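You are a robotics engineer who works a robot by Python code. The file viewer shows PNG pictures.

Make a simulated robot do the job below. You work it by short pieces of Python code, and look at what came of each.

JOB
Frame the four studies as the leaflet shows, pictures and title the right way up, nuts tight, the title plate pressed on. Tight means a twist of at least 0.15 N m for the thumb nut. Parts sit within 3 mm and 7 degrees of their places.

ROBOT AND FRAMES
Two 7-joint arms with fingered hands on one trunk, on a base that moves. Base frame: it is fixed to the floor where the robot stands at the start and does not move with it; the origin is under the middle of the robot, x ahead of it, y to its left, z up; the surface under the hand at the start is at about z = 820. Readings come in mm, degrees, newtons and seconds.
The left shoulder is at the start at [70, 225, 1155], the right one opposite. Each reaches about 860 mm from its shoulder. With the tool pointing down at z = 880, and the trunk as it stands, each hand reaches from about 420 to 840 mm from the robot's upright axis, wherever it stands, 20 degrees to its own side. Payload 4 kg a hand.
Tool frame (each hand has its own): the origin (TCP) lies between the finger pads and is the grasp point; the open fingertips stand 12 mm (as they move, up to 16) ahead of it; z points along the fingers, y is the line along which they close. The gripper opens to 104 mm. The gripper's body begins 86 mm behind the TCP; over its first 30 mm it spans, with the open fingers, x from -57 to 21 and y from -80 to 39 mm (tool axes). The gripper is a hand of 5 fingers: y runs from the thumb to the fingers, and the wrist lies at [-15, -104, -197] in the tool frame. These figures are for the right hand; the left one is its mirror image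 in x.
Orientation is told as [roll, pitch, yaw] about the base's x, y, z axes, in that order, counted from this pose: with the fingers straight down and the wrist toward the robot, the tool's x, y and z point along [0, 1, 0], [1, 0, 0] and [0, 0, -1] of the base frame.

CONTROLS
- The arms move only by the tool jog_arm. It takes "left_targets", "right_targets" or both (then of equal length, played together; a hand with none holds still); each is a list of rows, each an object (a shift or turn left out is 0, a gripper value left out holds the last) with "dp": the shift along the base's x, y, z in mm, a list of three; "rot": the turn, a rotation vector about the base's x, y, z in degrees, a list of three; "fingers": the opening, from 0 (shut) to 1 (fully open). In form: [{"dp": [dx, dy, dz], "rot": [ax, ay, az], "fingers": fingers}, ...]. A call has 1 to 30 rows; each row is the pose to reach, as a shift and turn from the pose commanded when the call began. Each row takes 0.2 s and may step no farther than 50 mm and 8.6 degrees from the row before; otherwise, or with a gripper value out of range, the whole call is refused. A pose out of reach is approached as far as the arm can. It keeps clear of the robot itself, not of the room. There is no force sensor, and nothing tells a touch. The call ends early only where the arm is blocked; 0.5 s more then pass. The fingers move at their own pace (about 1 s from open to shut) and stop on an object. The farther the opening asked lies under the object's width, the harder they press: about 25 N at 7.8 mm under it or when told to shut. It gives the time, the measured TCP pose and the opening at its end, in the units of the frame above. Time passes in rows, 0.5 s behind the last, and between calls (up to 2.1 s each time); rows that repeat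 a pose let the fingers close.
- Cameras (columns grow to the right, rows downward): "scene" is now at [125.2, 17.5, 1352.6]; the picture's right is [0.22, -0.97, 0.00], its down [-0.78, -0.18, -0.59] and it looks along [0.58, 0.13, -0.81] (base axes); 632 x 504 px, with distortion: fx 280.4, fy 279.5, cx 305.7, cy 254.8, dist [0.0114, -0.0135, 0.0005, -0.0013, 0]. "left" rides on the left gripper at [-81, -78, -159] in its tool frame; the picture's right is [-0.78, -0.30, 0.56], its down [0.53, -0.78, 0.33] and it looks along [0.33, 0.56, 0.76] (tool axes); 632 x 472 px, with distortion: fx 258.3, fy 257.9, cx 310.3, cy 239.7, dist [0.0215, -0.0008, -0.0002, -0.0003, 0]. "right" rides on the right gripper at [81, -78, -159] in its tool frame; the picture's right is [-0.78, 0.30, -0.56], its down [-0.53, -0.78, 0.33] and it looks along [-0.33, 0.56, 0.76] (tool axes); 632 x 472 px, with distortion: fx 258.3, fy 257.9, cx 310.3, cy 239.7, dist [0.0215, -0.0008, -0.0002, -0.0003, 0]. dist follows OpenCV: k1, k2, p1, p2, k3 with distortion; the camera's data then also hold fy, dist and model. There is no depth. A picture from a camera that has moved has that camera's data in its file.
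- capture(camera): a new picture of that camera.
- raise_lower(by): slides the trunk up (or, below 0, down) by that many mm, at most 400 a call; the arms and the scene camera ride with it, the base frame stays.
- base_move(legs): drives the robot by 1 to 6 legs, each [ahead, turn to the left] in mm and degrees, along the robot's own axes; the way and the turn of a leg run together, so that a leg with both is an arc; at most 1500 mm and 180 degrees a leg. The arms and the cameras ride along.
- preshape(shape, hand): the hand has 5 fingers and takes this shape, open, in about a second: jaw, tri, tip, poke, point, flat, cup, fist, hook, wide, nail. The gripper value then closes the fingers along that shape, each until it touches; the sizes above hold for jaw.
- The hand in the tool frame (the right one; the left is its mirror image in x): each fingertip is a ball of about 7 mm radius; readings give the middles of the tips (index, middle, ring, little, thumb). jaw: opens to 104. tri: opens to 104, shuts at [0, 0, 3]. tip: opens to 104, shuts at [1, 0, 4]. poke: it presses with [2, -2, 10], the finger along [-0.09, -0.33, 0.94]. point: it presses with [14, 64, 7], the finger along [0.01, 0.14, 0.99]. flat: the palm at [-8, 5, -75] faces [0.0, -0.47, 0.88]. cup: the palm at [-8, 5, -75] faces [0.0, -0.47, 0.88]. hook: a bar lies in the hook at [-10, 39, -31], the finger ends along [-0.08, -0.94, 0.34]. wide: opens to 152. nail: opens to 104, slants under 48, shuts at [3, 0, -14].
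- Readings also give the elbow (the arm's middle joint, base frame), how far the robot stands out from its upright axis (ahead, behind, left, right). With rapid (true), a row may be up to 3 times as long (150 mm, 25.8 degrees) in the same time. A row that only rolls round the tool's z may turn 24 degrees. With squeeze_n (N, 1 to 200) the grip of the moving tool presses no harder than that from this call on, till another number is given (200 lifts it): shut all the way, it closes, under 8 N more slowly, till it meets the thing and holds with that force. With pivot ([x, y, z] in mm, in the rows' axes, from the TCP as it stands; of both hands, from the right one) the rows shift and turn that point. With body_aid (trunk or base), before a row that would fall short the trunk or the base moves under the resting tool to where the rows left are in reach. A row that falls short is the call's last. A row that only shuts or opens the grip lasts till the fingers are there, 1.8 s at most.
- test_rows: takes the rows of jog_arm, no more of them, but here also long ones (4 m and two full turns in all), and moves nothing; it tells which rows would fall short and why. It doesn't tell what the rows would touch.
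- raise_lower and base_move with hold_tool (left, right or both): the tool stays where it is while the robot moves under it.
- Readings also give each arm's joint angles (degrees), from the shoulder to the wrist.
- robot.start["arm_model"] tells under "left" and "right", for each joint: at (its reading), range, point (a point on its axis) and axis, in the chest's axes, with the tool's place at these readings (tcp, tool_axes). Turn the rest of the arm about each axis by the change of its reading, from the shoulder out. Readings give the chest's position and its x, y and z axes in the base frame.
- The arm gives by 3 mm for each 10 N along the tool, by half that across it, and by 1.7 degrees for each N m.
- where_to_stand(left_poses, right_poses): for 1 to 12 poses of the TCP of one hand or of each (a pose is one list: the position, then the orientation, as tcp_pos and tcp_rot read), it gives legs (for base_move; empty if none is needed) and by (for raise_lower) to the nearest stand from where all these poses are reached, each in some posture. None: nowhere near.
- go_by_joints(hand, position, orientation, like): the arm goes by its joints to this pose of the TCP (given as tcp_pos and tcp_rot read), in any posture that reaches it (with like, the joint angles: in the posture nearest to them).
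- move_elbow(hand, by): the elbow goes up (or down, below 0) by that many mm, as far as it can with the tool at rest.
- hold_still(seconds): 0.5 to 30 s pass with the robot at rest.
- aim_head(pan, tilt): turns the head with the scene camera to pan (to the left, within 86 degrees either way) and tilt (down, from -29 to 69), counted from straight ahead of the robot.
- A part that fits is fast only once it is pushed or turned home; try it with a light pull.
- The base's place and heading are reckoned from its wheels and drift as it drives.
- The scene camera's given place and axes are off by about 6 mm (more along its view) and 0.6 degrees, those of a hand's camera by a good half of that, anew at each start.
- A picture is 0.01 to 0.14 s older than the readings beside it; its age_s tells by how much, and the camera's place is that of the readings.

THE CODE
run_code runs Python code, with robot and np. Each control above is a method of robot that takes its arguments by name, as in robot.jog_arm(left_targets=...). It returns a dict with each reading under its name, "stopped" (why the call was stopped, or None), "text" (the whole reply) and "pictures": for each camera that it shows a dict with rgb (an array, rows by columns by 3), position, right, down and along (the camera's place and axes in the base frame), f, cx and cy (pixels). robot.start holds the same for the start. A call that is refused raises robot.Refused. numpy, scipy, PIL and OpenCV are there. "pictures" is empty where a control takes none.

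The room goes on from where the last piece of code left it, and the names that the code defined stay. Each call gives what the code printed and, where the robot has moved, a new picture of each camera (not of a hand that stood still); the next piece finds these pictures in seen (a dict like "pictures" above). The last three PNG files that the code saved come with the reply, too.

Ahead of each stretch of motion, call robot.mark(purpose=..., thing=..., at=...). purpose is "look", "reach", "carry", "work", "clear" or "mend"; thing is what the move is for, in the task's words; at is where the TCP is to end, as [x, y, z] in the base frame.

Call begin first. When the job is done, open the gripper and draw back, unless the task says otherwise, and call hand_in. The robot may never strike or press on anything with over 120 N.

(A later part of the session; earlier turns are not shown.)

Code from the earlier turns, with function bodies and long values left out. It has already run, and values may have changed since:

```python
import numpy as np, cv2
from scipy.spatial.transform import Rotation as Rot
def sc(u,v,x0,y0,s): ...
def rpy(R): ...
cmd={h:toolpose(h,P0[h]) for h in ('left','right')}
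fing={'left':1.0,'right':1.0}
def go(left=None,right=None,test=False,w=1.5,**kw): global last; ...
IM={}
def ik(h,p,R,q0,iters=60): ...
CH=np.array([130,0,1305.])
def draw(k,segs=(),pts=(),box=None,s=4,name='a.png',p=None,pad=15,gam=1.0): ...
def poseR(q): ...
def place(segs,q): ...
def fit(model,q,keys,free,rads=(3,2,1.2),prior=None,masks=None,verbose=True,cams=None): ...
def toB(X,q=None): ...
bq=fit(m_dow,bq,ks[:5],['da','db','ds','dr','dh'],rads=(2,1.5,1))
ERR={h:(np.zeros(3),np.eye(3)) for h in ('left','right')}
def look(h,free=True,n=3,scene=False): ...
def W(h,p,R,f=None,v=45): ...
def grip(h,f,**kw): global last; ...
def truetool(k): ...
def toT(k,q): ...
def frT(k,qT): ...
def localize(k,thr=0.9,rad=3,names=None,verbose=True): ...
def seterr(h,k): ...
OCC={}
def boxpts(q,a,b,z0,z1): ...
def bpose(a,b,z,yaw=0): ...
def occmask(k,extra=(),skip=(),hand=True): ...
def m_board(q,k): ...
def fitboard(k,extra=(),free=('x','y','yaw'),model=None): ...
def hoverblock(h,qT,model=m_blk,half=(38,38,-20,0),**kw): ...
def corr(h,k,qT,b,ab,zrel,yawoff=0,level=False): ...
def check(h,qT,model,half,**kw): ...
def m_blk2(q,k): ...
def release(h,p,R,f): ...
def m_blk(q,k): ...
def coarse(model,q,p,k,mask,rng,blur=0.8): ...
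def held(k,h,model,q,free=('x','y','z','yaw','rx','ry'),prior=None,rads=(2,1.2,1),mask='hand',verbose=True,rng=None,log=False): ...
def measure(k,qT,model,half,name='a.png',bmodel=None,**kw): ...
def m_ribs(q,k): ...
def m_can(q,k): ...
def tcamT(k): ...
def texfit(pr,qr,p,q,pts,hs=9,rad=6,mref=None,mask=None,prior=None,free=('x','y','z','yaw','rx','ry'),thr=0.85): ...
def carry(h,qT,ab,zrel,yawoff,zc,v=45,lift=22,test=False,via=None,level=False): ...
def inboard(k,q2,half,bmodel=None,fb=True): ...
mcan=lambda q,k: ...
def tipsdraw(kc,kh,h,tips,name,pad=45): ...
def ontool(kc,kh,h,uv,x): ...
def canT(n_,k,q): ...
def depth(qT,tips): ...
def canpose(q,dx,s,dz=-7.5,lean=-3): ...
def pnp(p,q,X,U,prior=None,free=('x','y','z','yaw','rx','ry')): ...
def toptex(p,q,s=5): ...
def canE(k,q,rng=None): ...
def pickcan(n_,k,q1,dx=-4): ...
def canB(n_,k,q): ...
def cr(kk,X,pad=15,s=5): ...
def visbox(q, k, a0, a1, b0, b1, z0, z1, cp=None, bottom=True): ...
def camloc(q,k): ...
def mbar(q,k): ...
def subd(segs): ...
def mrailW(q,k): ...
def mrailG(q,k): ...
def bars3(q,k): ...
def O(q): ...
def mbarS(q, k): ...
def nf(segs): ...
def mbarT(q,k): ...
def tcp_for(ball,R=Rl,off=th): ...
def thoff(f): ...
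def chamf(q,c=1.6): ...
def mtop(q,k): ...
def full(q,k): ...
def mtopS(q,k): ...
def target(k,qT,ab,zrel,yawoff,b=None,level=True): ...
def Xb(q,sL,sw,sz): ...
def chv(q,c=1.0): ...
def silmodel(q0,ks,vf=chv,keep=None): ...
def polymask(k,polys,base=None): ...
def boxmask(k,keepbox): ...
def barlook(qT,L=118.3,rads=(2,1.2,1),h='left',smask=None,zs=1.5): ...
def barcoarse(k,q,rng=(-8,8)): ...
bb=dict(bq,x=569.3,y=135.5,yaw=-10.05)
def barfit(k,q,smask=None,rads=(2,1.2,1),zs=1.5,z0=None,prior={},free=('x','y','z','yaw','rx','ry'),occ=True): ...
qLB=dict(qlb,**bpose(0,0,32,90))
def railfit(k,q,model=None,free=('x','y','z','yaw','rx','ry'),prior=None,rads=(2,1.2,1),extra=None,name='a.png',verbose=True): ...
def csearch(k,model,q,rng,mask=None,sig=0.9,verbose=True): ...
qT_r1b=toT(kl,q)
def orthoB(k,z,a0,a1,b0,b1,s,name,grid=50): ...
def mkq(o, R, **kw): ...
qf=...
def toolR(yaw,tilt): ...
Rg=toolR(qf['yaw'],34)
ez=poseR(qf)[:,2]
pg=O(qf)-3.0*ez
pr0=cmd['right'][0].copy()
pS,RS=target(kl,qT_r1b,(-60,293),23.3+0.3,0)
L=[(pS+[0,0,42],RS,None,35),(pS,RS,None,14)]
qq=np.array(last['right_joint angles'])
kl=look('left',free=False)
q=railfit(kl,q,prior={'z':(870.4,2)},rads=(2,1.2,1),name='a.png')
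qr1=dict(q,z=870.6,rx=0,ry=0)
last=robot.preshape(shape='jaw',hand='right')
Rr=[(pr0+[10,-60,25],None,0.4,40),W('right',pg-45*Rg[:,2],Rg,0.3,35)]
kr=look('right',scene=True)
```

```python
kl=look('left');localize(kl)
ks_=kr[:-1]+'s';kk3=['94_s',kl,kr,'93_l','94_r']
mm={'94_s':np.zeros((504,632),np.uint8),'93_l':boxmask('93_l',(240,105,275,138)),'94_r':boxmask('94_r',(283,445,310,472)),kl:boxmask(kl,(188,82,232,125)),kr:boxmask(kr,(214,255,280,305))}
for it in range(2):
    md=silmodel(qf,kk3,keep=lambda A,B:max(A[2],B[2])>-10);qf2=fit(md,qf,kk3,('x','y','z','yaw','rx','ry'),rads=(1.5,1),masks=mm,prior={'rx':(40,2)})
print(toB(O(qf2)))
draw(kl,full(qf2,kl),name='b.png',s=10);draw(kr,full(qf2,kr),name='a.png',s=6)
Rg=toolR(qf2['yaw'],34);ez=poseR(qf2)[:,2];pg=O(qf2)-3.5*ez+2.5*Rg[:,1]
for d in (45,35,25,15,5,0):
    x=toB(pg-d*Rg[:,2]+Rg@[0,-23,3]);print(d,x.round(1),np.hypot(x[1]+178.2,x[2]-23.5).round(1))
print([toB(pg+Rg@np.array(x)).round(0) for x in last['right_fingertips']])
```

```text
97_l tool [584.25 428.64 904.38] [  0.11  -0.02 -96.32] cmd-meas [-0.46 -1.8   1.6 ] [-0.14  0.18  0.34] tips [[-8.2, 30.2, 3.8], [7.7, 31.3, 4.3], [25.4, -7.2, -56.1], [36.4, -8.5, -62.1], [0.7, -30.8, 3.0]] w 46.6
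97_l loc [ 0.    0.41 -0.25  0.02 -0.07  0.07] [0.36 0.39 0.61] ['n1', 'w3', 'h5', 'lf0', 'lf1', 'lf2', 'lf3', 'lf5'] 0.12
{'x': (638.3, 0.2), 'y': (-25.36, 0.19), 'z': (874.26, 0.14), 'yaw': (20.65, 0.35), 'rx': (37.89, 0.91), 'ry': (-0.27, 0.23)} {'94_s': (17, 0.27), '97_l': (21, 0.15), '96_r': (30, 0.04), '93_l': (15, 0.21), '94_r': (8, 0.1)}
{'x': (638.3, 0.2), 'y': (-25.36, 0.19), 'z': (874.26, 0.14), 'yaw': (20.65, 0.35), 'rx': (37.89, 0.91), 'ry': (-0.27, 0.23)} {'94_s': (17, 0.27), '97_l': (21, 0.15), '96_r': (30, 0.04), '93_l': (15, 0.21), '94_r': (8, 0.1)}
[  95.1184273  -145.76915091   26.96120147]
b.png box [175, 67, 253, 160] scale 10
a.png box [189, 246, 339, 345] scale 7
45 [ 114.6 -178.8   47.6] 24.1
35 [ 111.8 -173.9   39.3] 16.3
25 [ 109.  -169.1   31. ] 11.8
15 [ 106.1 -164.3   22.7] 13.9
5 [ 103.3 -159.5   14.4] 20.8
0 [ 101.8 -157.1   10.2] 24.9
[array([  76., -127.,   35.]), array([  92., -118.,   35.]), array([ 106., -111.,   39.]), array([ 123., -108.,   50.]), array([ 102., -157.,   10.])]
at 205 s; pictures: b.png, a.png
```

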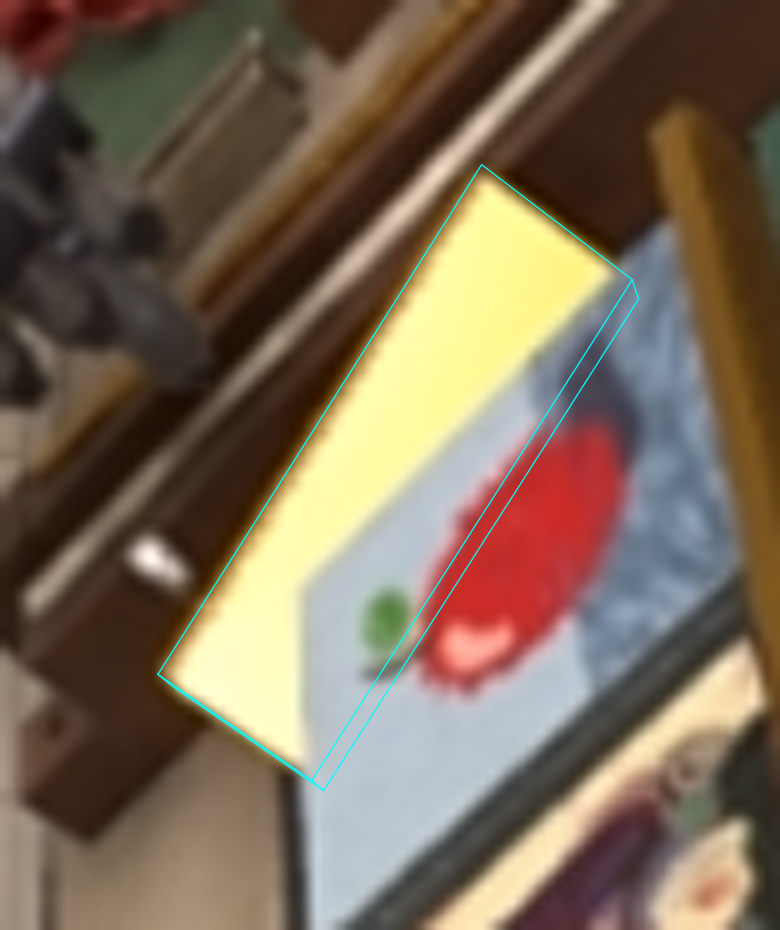

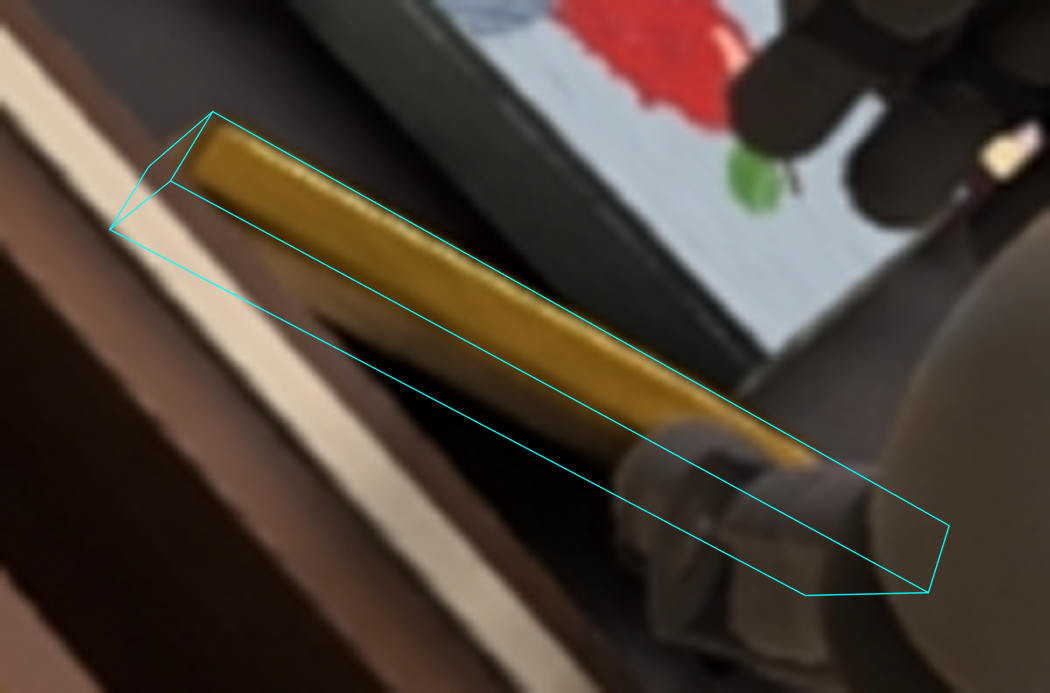

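```python
qf=qf2;pg=O(qf)-3.3*ez+2.0*Rg[:,1]
ERR['right']=(np.array([-0.2,0.4,-1.5]),Rot.from_rotvec([-0.2,-0.2,0.2],degrees=True).as_matrix())
go(right=[W('right',pg-32*Rg[:,2]+1.5*Rg[:,1],Rg,0.25,7),W('right',pg-14*Rg[:,2]+1.0*Rg[:,1],Rg,0.25,9),W('right',pg,Rg,0.25,6)],w=0.5)
kr=look('right',free=False);kl=look('left',free=False)
t,R=truetool(kr);print([(poseR(qf).T@(t+R@np.array(x)-O(qf))).round(1) for x in last['right_fingertips']])
draw(kr,full(qf,kr),name='a.png',s=6,pad=30);draw(kl,full(qf,kl),name='b.png',s=10)
```

```text
right cmd [636.8 -21.5 871.3] [ -0.1 -33.7 110.9] read [637.6, -21.3, 871.4] [-0.1, -33.5, 111.1] grip 25.5 q [50.1, 14.5, -65.2, 38.9, 127.8, -81.6, -110.5] t 206.7
98_r tool [638.14 -20.97 871.6 ] [ -0.03 -33.59 110.98] cmd-meas [-1.33 -0.54 -0.33] [ 0.18 -0.03 -0.11] tips [[6.9, 20.3, 4.9], [-10.8, 20.8, 4.3], [-26.3, 20.7, 0.0], [-43.1, 22.3, -12.5], [0.9, -21.8, 3.3]] w 25.5
99_l tool [584.44 428.57 904.21] [  0.11  -0.04 -96.32] cmd-meas [-0.65 -1.74  1.77] [-0.12  0.18  0.34] tips [[-8.2, 30.2, 3.8], [7.7, 31.3, 4.3], [25.4, -7.2, -56.1], [36.4, -8.5, -62.1], [0.7, -30.8, 3.0]] w 46.6
[array([ -5.6,  21.5, -11. ]), array([ 12.1,  22.1, -10.6]), array([27.6, 22.3, -6.4]), array([44.5, 24.9,  5.8]), array([  0.5, -20.3,  -6.3])]
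a.png box [189, 212, 388, 357] scale 5
b.png box [175, 68, 253, 161] scale 10
at 207 s; pictures: scene, right, a.png, b.png
```

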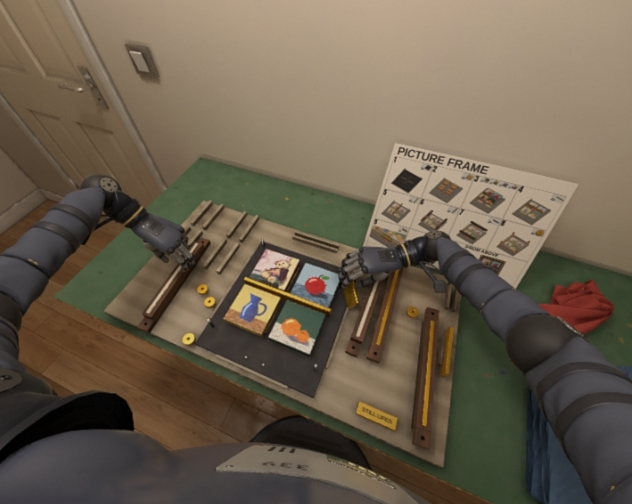

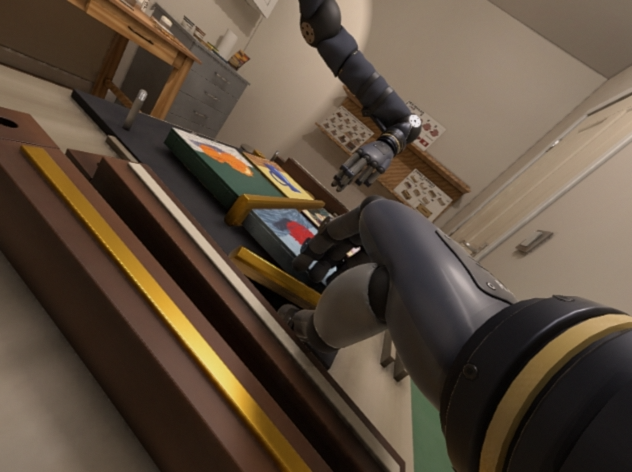

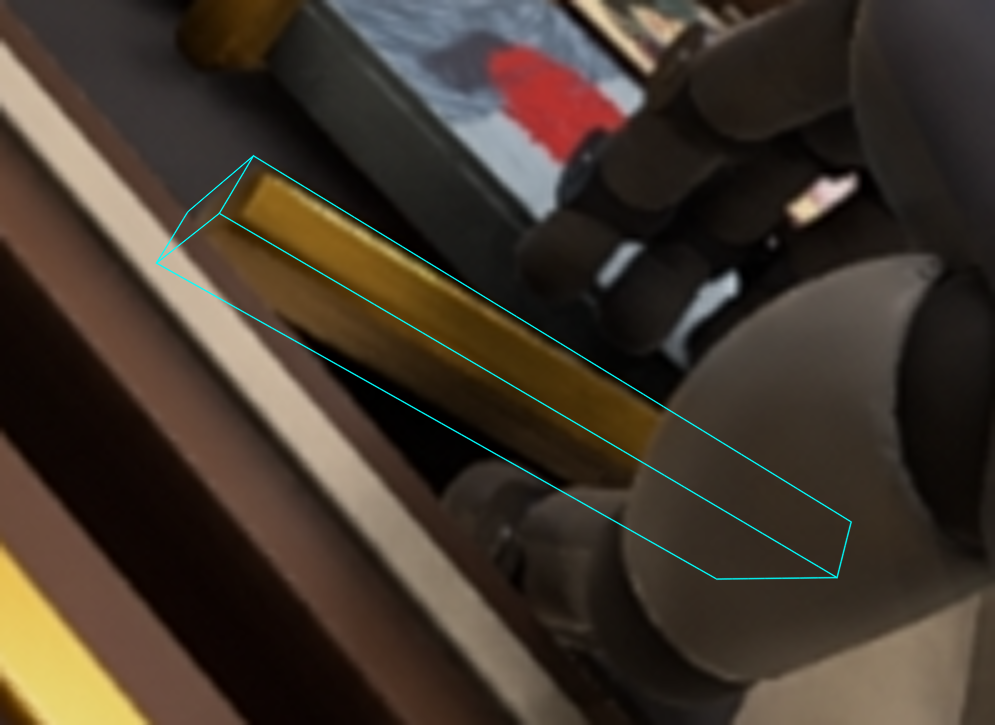

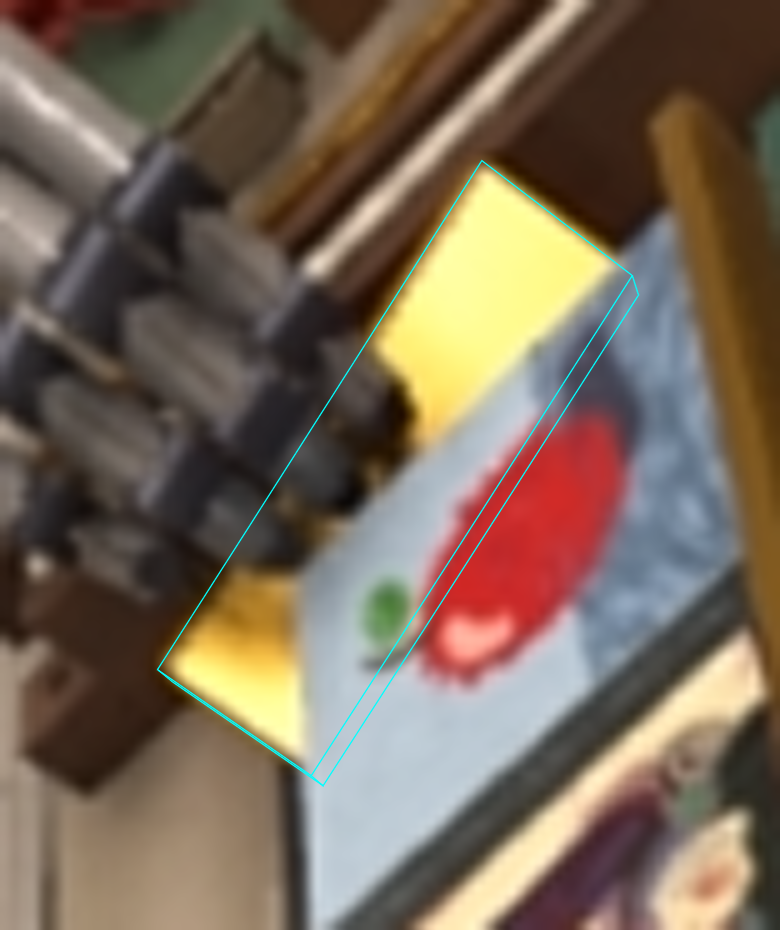

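```python
grip('right',0.0)
p0=cmd['right'][0].copy();nn=np.array([-np.sin(np.radians(qf['yaw'])),np.cos(np.radians(qf['yaw'])),0])
go(right=[(p0+[0,0,12]+1.5*nn,toolR(qf['yaw'],16),None,3),(p0+[0,0,28]+2*nn,toolR(qf['yaw'],5),None,8),(p0+[0,0,55]+3*nn,toolR(qf['yaw']-5,0),None,15)],w=0.7)
kr=look('right',scene=True);localize(kr);localize(kr[:-1]+'s',verbose=False)
qT_s1=dict(x=0,y=1,z=3.0,yaw=-90,rx=0,ry=0,L=56.3,w=4.7,H=32)
draw(kr,full(frT(kr,qT_s1),kr),name='a.png',s=5,pad=40)
```

```text
right grip 3.2 [[14.7, 8.8, 3.7], [-11.1, 10.0, 4.5], [-26.7, 13.9, -0.1], [-41.2, 6.2, -11.7], [1.9, -10.2, 2.4]] [637.9, -21.7, 871.8] None t 208.5
right cmd [635.8 -18.7 926.3] [  0.    0.  105.7] read [635.8, -20.5, 926.6] [0.0, -0.1, 105.6] grip 3.2 q [66.1, 25.1, -85.1, 77.5, 103.5, -60.2, -64.5] t 210.7
100_r tool [635.35 -21.84 925.84] [ -0.01  -0.09 105.64] cmd-meas [0.4  3.14 0.44] [-0.09 -0.01  0.01] tips [[6.2, 10.3, 4.2], [-10.0, 8.7, 4.2], [-27.1, 10.1, -1.0], [-42.3, 7.4, -13.0], [1.1, -9.0, 3.0]] w 3.2
100_r loc [ 1.16  0.26  0.23  0.02 -0.04 -0.07] [0.6  0.84 0.67] ['n1', 'n2'] 0.09
a.png box [179, 201, 397, 367] scale 5
at 211 s; pictures: scene, right, a.png
```

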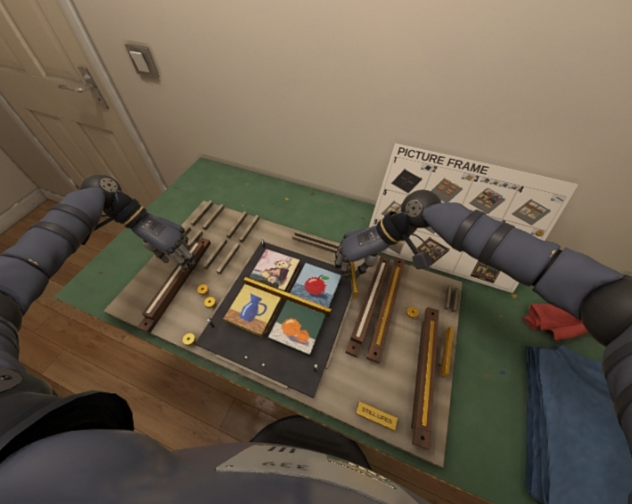

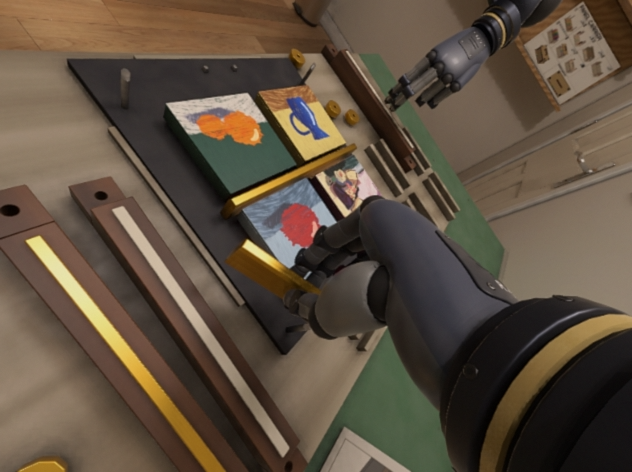

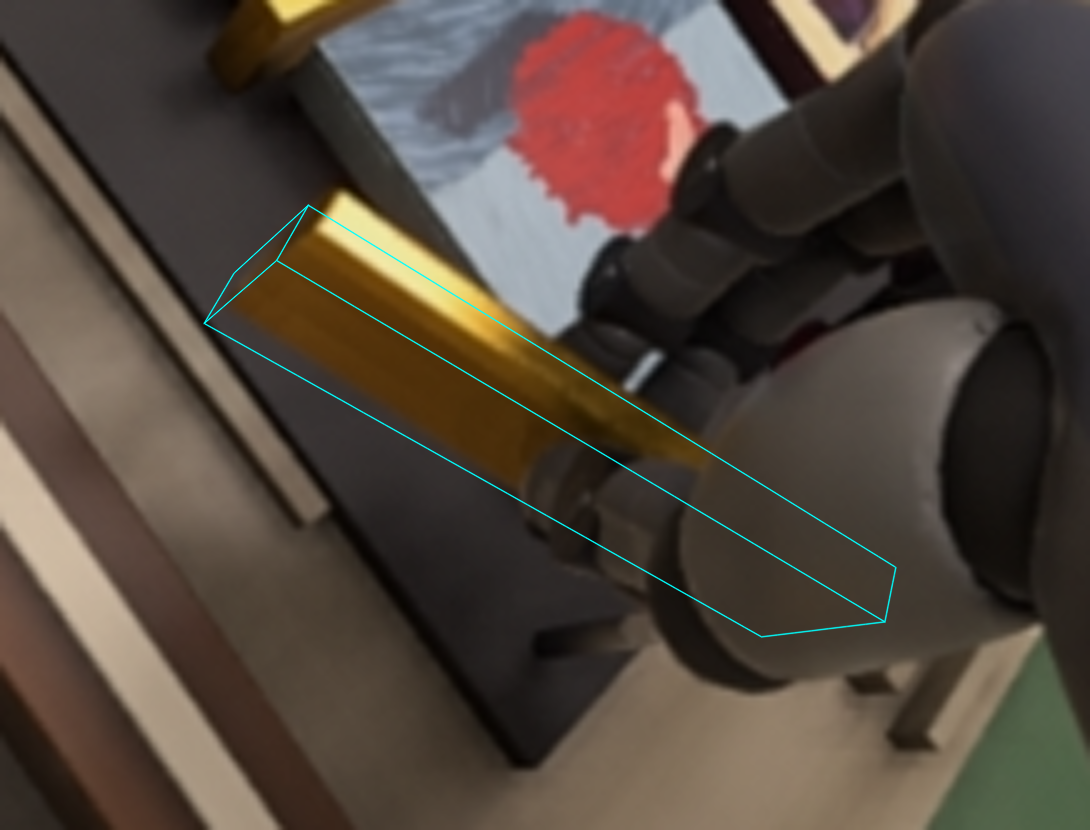

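```python
def sbar(k,qT,extra=None,search=True,prior=None,keep=None,name='a.png'):
    q=frT(k,qT);hm=occmask(k,skip=tuple(OCC))
    if search:
        m0=silmodel(q,[k],keep=keep);both=lambda q,k:list(m0(q,k))+list(mtopS(q,k))
        q=csearch(k,both,q,dict(u=(5,1),v=(4,0.8),yaw=(7,1),z=(3,1.5)),mask=hm)
    ks=[k]+list(extra or {});mm={k:hm,**(extra or {})}
    pr={'z':(frT(k,qT)['z'],2),'rx':(q['rx'],3),'ry':(q['ry'],2),**(prior or {})}
    for it in range(2):
        md=silmodel(q,ks,keep=keep);q=fit(md,q,ks,('x','y','z','yaw','rx','ry'),rads=(2,1.2,1) if it==0 else (1,1),masks=mm,prior=pr,verbose=it==1)
    print('by lm',toB(O(q)).round(2),{a:round(float(toT(k,q)[a]),2) for a in ('x','y','z','yaw','rx','ry')})
    for kk,nm in zip(ks,[name,'b.png','c.png']): draw(kk,list(place(md(q,kk),q)),name=nm,s=6 if kk==k else 10)
    return q
q=sbar(kr,qT_s1);qT_s1=toT(kr,q)
pH,RH=target(kr,qT_s1,(61.8,0),32+37,0,b=bb);print(pH,rpy(RH))
```

```text
coarse {'u': np.float64(3.0), 'v': np.float64(3.2), 'yaw': np.float64(-3.0), 'z': np.float64(-1.5)}
{'x': (638.86, 0.2), 'y': (-19.3, 1.16), 'z': (929.47, 1.95), 'yaw': (12.98, 0.5), 'rx': (-1.92, 0.68), 'ry': (1.15, 0.94)} {'100_r': (76, 0.11)}
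by lm [  94.62 -139.7    82.17] {'x': 1.64, 'y': -2.66, 'z': 3.33, 'yaw': -92.59, 'rx': -2.03, 'ry': 1.2}
a.png box [211, 225, 373, 345] scale 6
[626.4080252  126.42583242 912.9942651 ] [-1.23781613 -1.86696166 82.62663412]
at 211 s; pictures: a.png
```

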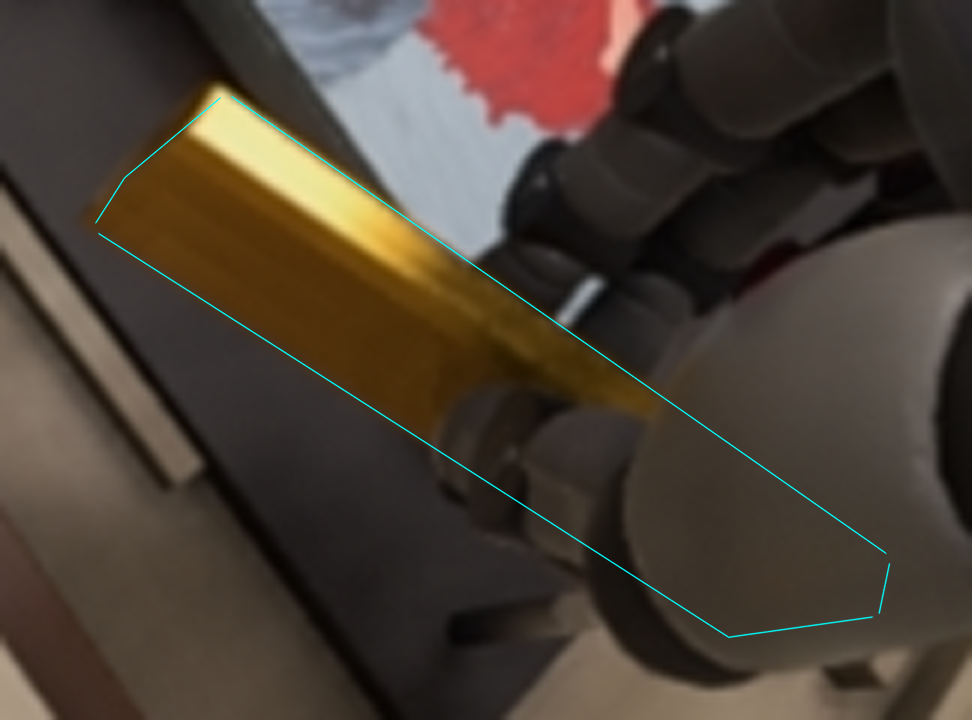

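```python
pH,RH=target(kr,dict(qT_s1,y=-1.8,rx=-1,ry=0.5),(61.8,0),32+37,0,b=bb)
robot.mark(purpose='carry',thing='short gold bar',at=[float(v) for v in pH])
go(right=[(pH+[0,-50,10],RH,None,28),(pH,RH,None,18)],w=1.5)
kr=look('right',scene=True);localize(kr);ks_=kr[:-1]+'s';localize(ks_,verbose=False);kl=look('left');localize(kl)
q=frT(kr,qT_s1)
draw(kr,full(q,kr)+full(qLB,kr),name='a.png',s=4,box=(150,160,400,400));draw(kl,full(q,kl)+full(qLB,kl),name='b.png',s=8);draw(ks_,full(q,ks_),name='c.png',s=10)
```

```text
right cmd [627.2 126.3 913.1] [-0.5 -0.9 82.6] read [627.2, 126.7, 913.4] [-0.6, -1.0, 82.8] grip 3.2 q [66.4, 8.9, -91.7, 75.7, 80.2, -42.9, -20.0] t 212.7
101_r tool [626.27 125.95 912.45] [-0.47 -0.78 82.78] cmd-meas [0.95 0.31 0.62] [ 0.09 -0.04 -0.16] tips [[6.2, 10.3, 4.2], [-10.0, 8.7, 4.2], [-27.2, 8.2, -1.1], [-42.3, 7.4, -13.0], [1.1, -9.0, 3.0]] w 3.2
101_r loc [ 0.56 -0.13 -0.14 -0.01 -0.02 -0.02] [0.5  0.78 0.67] ['n1'] 0.05
102_l tool [584.45 428.74 904.29] [  0.11  -0.02 -96.32] cmd-meas [-0.67 -1.9   1.7 ] [-0.14  0.18  0.34] tips [[-8.2, 30.2, 3.8], [7.7, 31.3, 4.3], [25.4, -7.2, -56.1], [36.4, -8.5, -62.1], [0.7, -30.8, 3.0]] w 46.6
102_l loc [ 0.03  0.67  0.02 -0.   -0.02  0.06] [0.37 0.43 0.67] ['n1', 'lf0', 'lf1', 'lf2', 'lf5'] 0.11
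a.png box (150, 160, 400, 400) scale 4
b.png box [163, 61, 297, 203] scale 7
c.png box [267, 234, 318, 306] scale 10
at 213 s; pictures: scene, right, a.png, b.png, c.png
```

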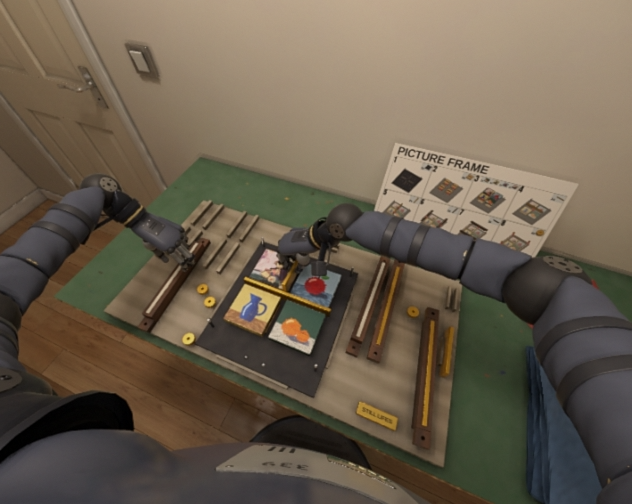

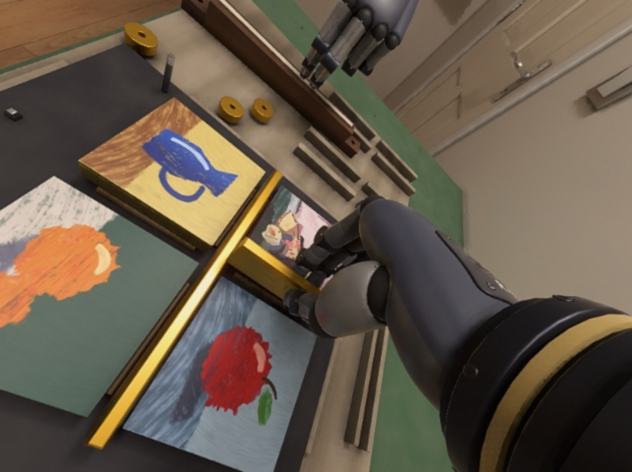

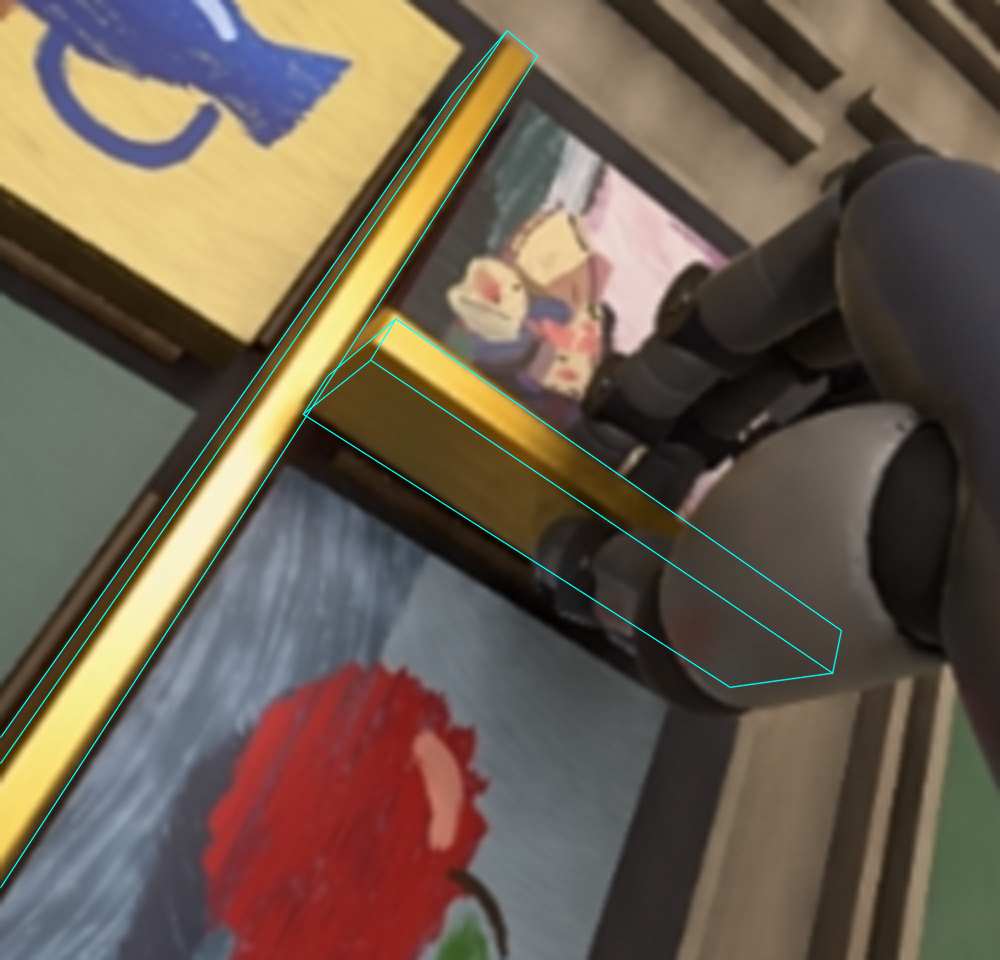

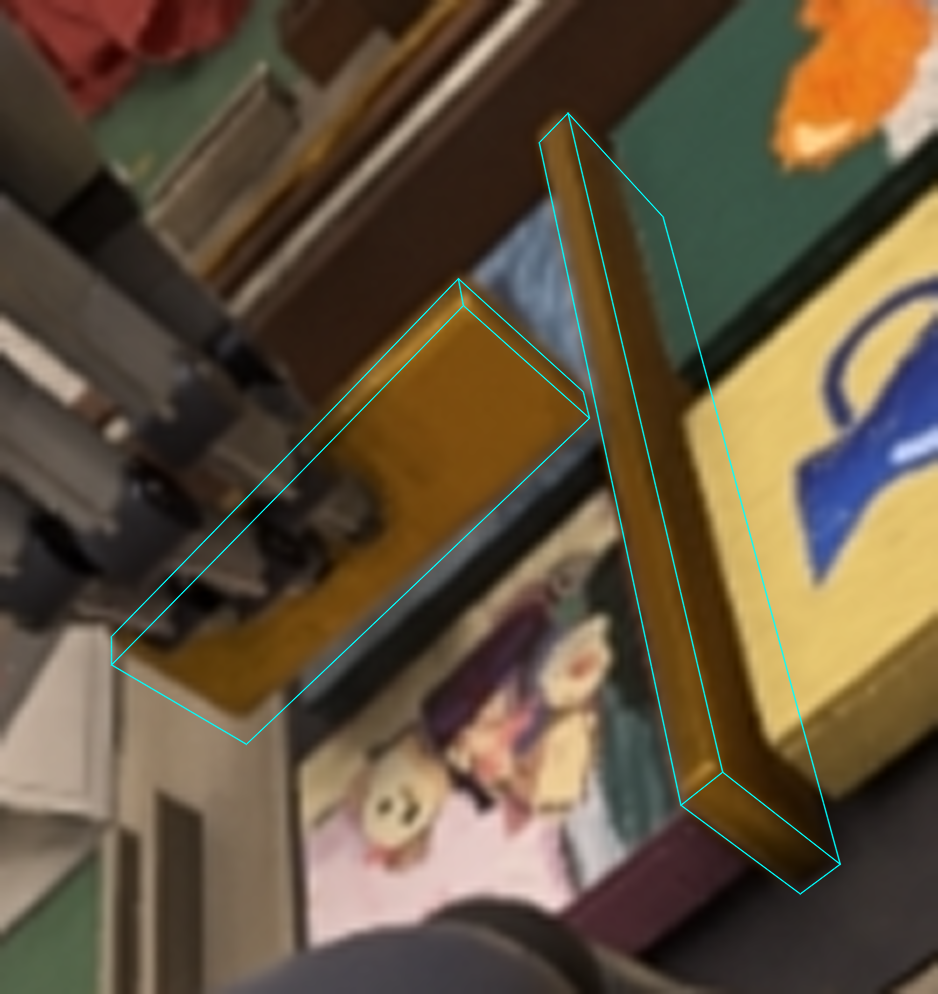

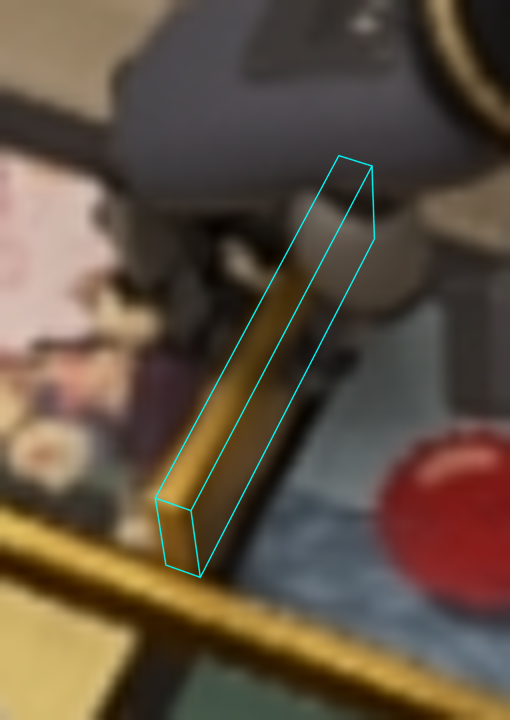

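```python
def pmask(k,polys,base=None):
    m=np.zeros(IM[k]['rgb'].shape[:2],np.uint8) if base is None else base.copy()
    for P in polys: cv2.fillPoly(m,[np.round(np.array(P)).astype(np.int32)],1)
    return m
mL_=pmask(kl,[[sc(u,v,163,61,7) for u,v in [(0,200),(330,400),(400,500),(380,560),(170,660),(90,680),(0,660)]]])
mS_=boxmask(ks_,(275,266,300,296))
mR_=occmask(kr,skip=tuple(OCC))
ks=[kr,kl,ks_];mm={kr:mR_,kl:mL_,ks_:mS_}
q=dict(frT(kr,qT_s1),H=29.5)
for it in range(3):
    md=silmodel(q,ks);q=fit(md,q,ks,('x','y','z','yaw','rx','ry','H','L'),rads=(2,1.2,1) if it==0 else (1,1),masks=mm,prior={'L':(56.3,1),'rx':(0,4)},verbose=it==2)
print(toB(O(q)),{a:round(float(toT(kr,q)[a]),2) for a in ('x','y','z','yaw','rx','ry')})
b=fitboard(kr,[boxpts(q,q['L']+2,7,-33,1)]);print(toB(O(q),b))
lb=fit(mtopS,qLB,[kr,kl],('x','y','z','yaw'),rads=(1.5,1),masks={kr:pmask(kr,[[(225,230),(260,230),(250,275),(215,275)]],mR_),kl:mL_},prior={'z':(879.3,1)});print(toB(O(lb),b),toB(O(lb)))
draw(kr,list(place(md(q,kr),q))+list(place(mtopS(lb,0),lb)),name='a.png',s=7,box=(190,200,340,330));draw(kl,list(place(md(q,kl),q))+list(place(mtopS(lb,0),lb)),name='b.png',s=8)
```

```text
{'x': (628.08, 0.24), 'y': (125.86, 0.16), 'z': (918.12, 0.19), 'yaw': (-11.84, 0.16), 'rx': (-0.07, 0.29), 'ry': (-0.58, 0.2), 'H': (33.25, 0.21), 'L': (55.38, 0.24)} {'101_r': (76, 0.07), '102_l': (43, 0.07), '101_s': (13, 0.32)}
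[58.92122274  1.41460694 70.81572569] {'x': 0.34, 'y': -1.2, 'z': 5.78, 'yaw': -94.59, 'rx': -0.88, 'ry': -0.16}
{'x': (570.11, 0.27), 'y': (134.43, 0.09), 'yaw': (-9.91, 0.09)} {'101_r': (117, 0.15)}
[58.5766115   1.53120262 70.81572569]
{'x': (569.99, 0.04), 'y': (134.39, 0.06), 'z': (879.48, 0.17), 'yaw': (79.93, 0.02)} {'101_r': (209, 0.15), '102_l': (58, 0.2)}
[-0.11311036 -0.06475184 32.18410768] [ 0.23266014 -0.2234231  32.18410768]
a.png box (190, 200, 340, 330) scale 7
b.png box [162, 62, 279, 189] scale 8
at 213 s; pictures: a.png, b.png
```

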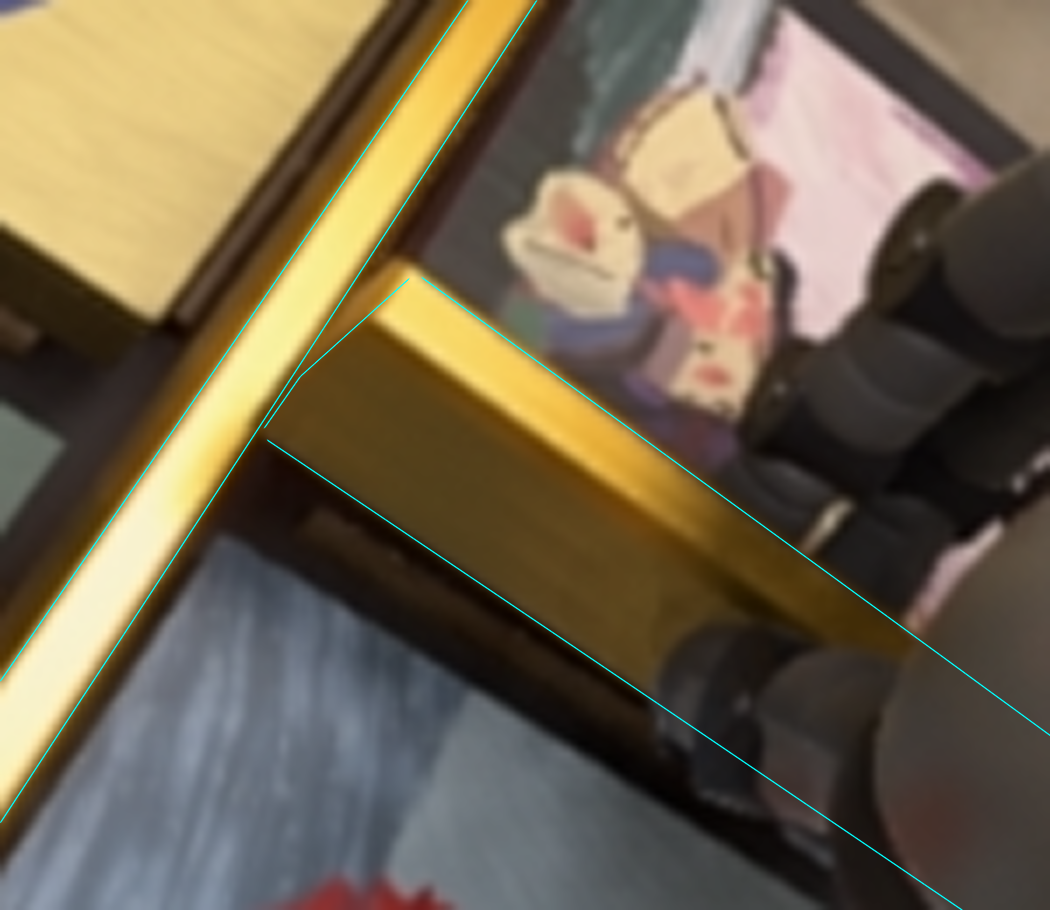

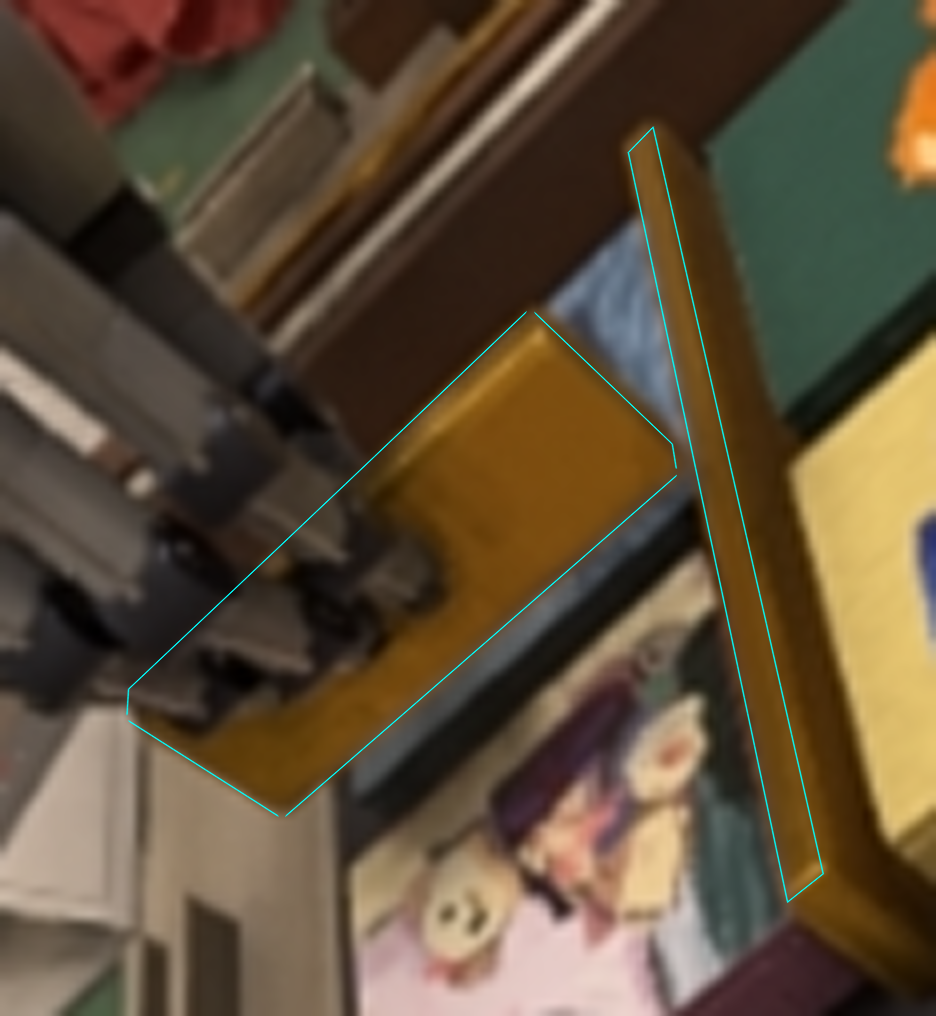

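```python
bb=dict(bq,x=569.9,y=134.5,yaw=-9.95)
qT_s1=toT(kr,dict(q,H=32,L=56.3,z=q['z']-0.5));
pH,RH=target(kr,qT_s1,(62.0,0),32+35,0,b=bb);print(pH,rpy(RH))
go(right=[(pH,RH,None,3),(pH+[0,0,-20],RH,None,5)],w=0.5)
kr=look('right',free=False);localize(kr);kl=look('left');localize(kl)
q=frT(kr,qT_s1);b=fitboard(kr,[boxpts(q,q['L']+2,7,-33,1)])
m0=occmask(kr,skip=tuple(OCC))
q=fit(mtopS,q,[kr],('x','y','yaw'),rads=(2,1.5,1),masks={kr:m0});print(toB(O(q),b),toB(O(q)),q['yaw']-b['yaw'])
draw(kr,list(place(mtopS(q,0),q))+list(place(mtopS(lb,0),lb)),name='a.png',s=7,box=(190,200,340,330));draw(kl,full(q,kl)+list(place(mtopS(lb,0),lb)),name='b.png',s=8)
```

```text
[630.0533582  124.16178864 909.75874136] [ 0.07767743 -0.99253716 84.50782789]
right cmd [630.1 124.2 889.8] [ 0.1 -1.  84.5] read [629.7, 125.2, 889.9] [0.0, -1.2, 84.3] grip 3.7 q [64.3, 7.9, -91.9, 71.0, 84.3, -41.5, -27.4] t 214.6
103_r tool [630.89 122.99 891.31] [ 0.23 -1.17 84.15] cmd-meas [-0.84  1.17 -1.55] [-0.19 -0.13  0.35] tips [[6.2, 10.3, 4.2], [-10.6, 7.4, 2.6], [-26.9, 8.2, -1.1], [-42.3, 7.4, -13.0], [3.5, -10.2, 3.6]] w 3.7
no landmarks
104_l tool [584.54 428.61 904.29] [  0.1   -0.03 -96.32] cmd-meas [-0.75 -1.77  1.7 ] [-0.13  0.17  0.34] tips [[-8.2, 30.2, 3.8], [7.7, 31.3, 4.3], [25.4, -7.2, -56.1], [36.4, -8.5, -62.1], [0.7, -30.8, 3.0]] w 46.6
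104_l loc [-0.13  0.42 -0.09  0.01 -0.03  0.05] [0.3  0.35 0.6 ] ['n1', 'n2', 'h6', 'lf0', 'lf1', 'lf2', 'lf5'] 0.16
{'x': (569.49, 0.45), 'y': (136.56, 0.35), 'yaw': (-10.06, 0.17)} {'103_r': (88, 0.18)}
{'x': (619.17, 0.15), 'y': (125.6, 0.08), 'yaw': (-11.24, 0.14)} {'103_r': (86, 0.26)}
[50.82823958 -2.11481071 49.2892881 ] [50.18742936 -0.38320752 49.2892881 ] -1.1750067948009448
a.png box (190, 200, 340, 330) scale 7
b.png box [178, 62, 279, 189] scale 8
at 215 s; pictures: scene, right, a.png, b.png
```

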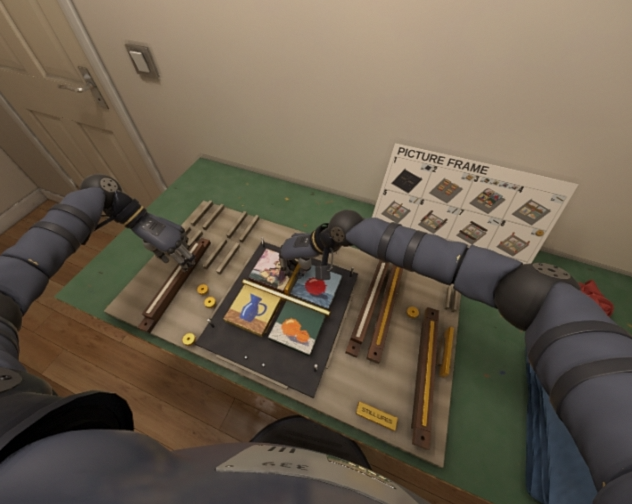

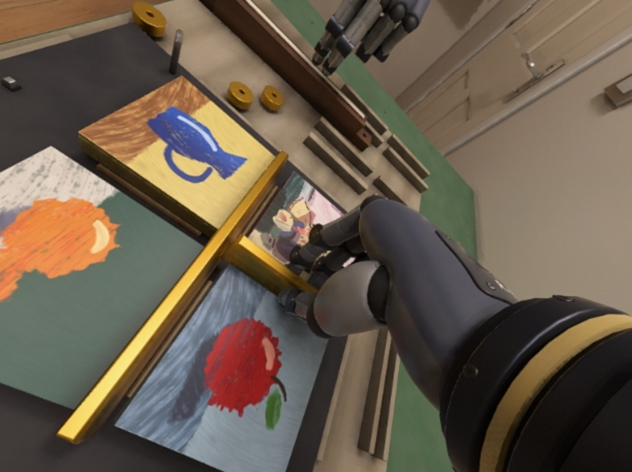

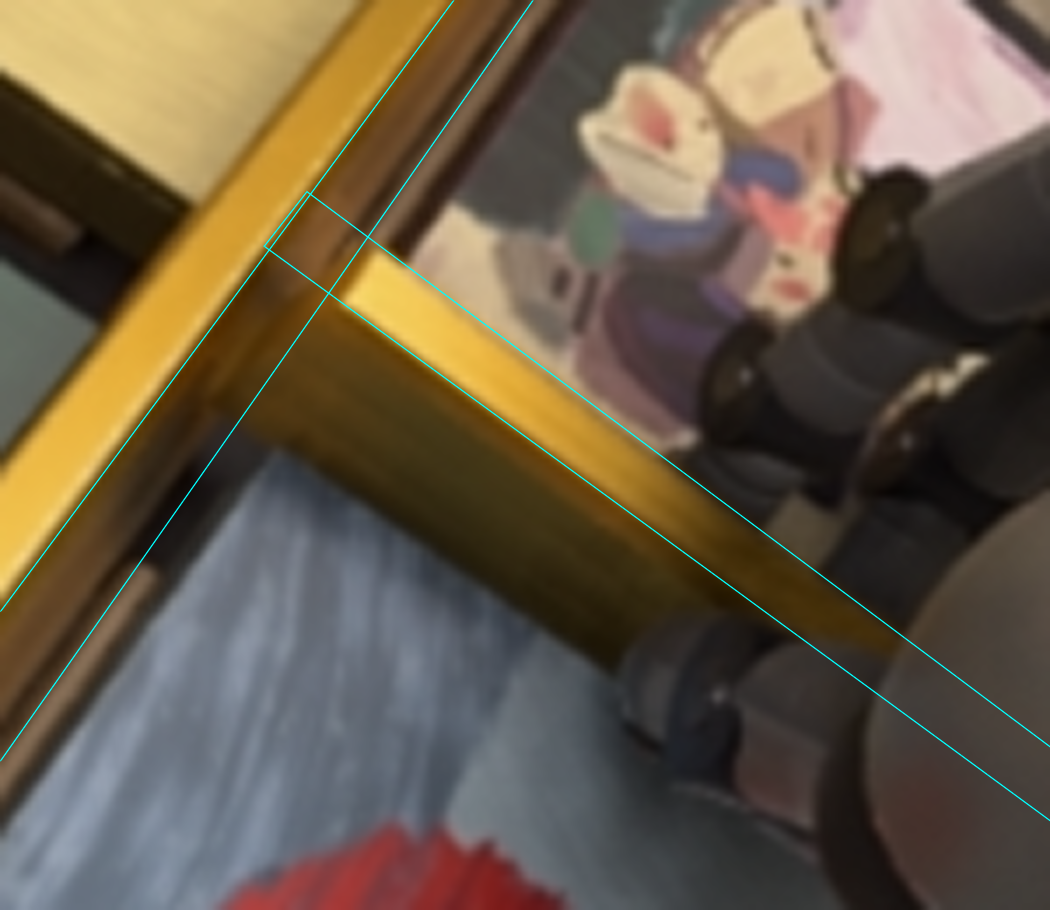

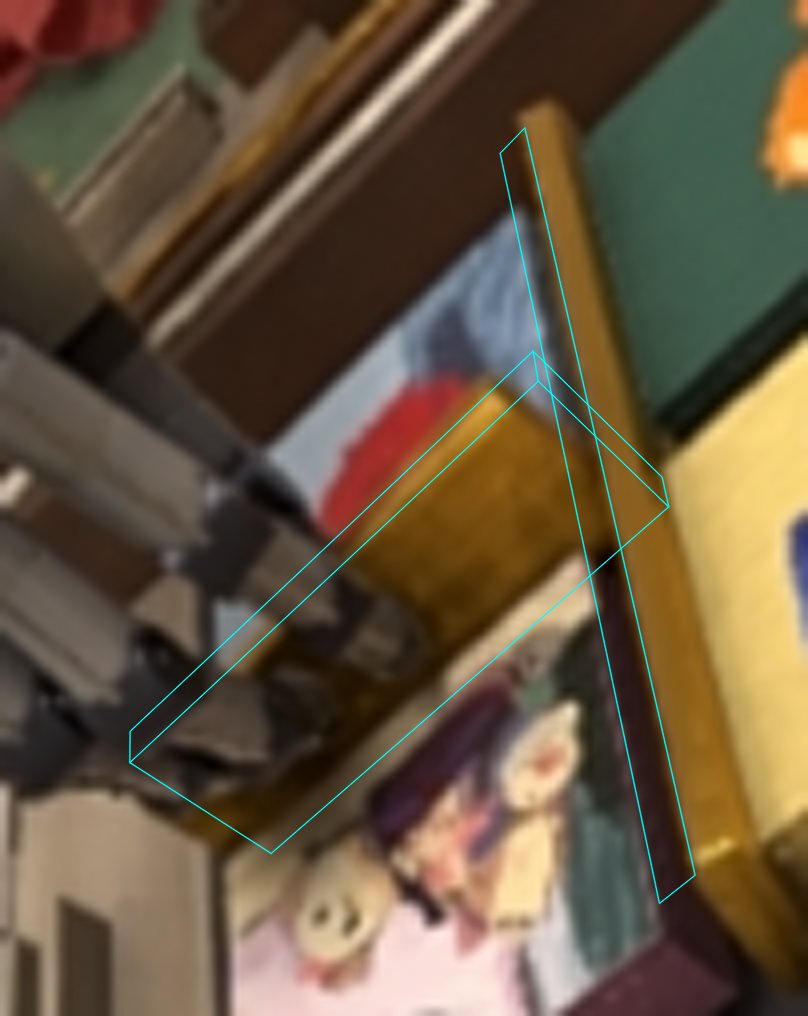

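```python
ks_=look('right',free=False,scene=True)[:-1]+'s';localize(ks_,verbose=False)
qa=frT(kr,qT_s1)
print(toB(O(qa)))
draw(kr,full(qa,kr),name='a.png',s=9,box=(205,220,320,320));draw(kl,full(qa,kl),name='b.png',s=11,box=(180,85,275,180));draw(ks_,full(qa,ks_)+full(qLB,ks_),name='c.png',s=12,box=(250,255,330,320))
```

```text
105_r tool [630.89 122.99 891.31] [ 0.23 -1.17 84.15] cmd-meas [-0.84  1.17 -1.55] [-0.19 -0.13  0.35] tips [[6.2, 10.3, 4.2], [-10.6, 7.4, 2.6], [-26.9, 8.2, -1.1], [-42.3, 7.4, -13.0], [3.5, -10.2, 3.6]] w 3.7
[63.38258451 -0.61734138 49.2892881 ]
a.png box (205, 220, 320, 320) scale 9
b.png box (180, 85, 275, 180) scale 11
c.png box (250, 255, 330, 320) scale 12
at 215 s; pictures: a.png, b.png, c.png
```

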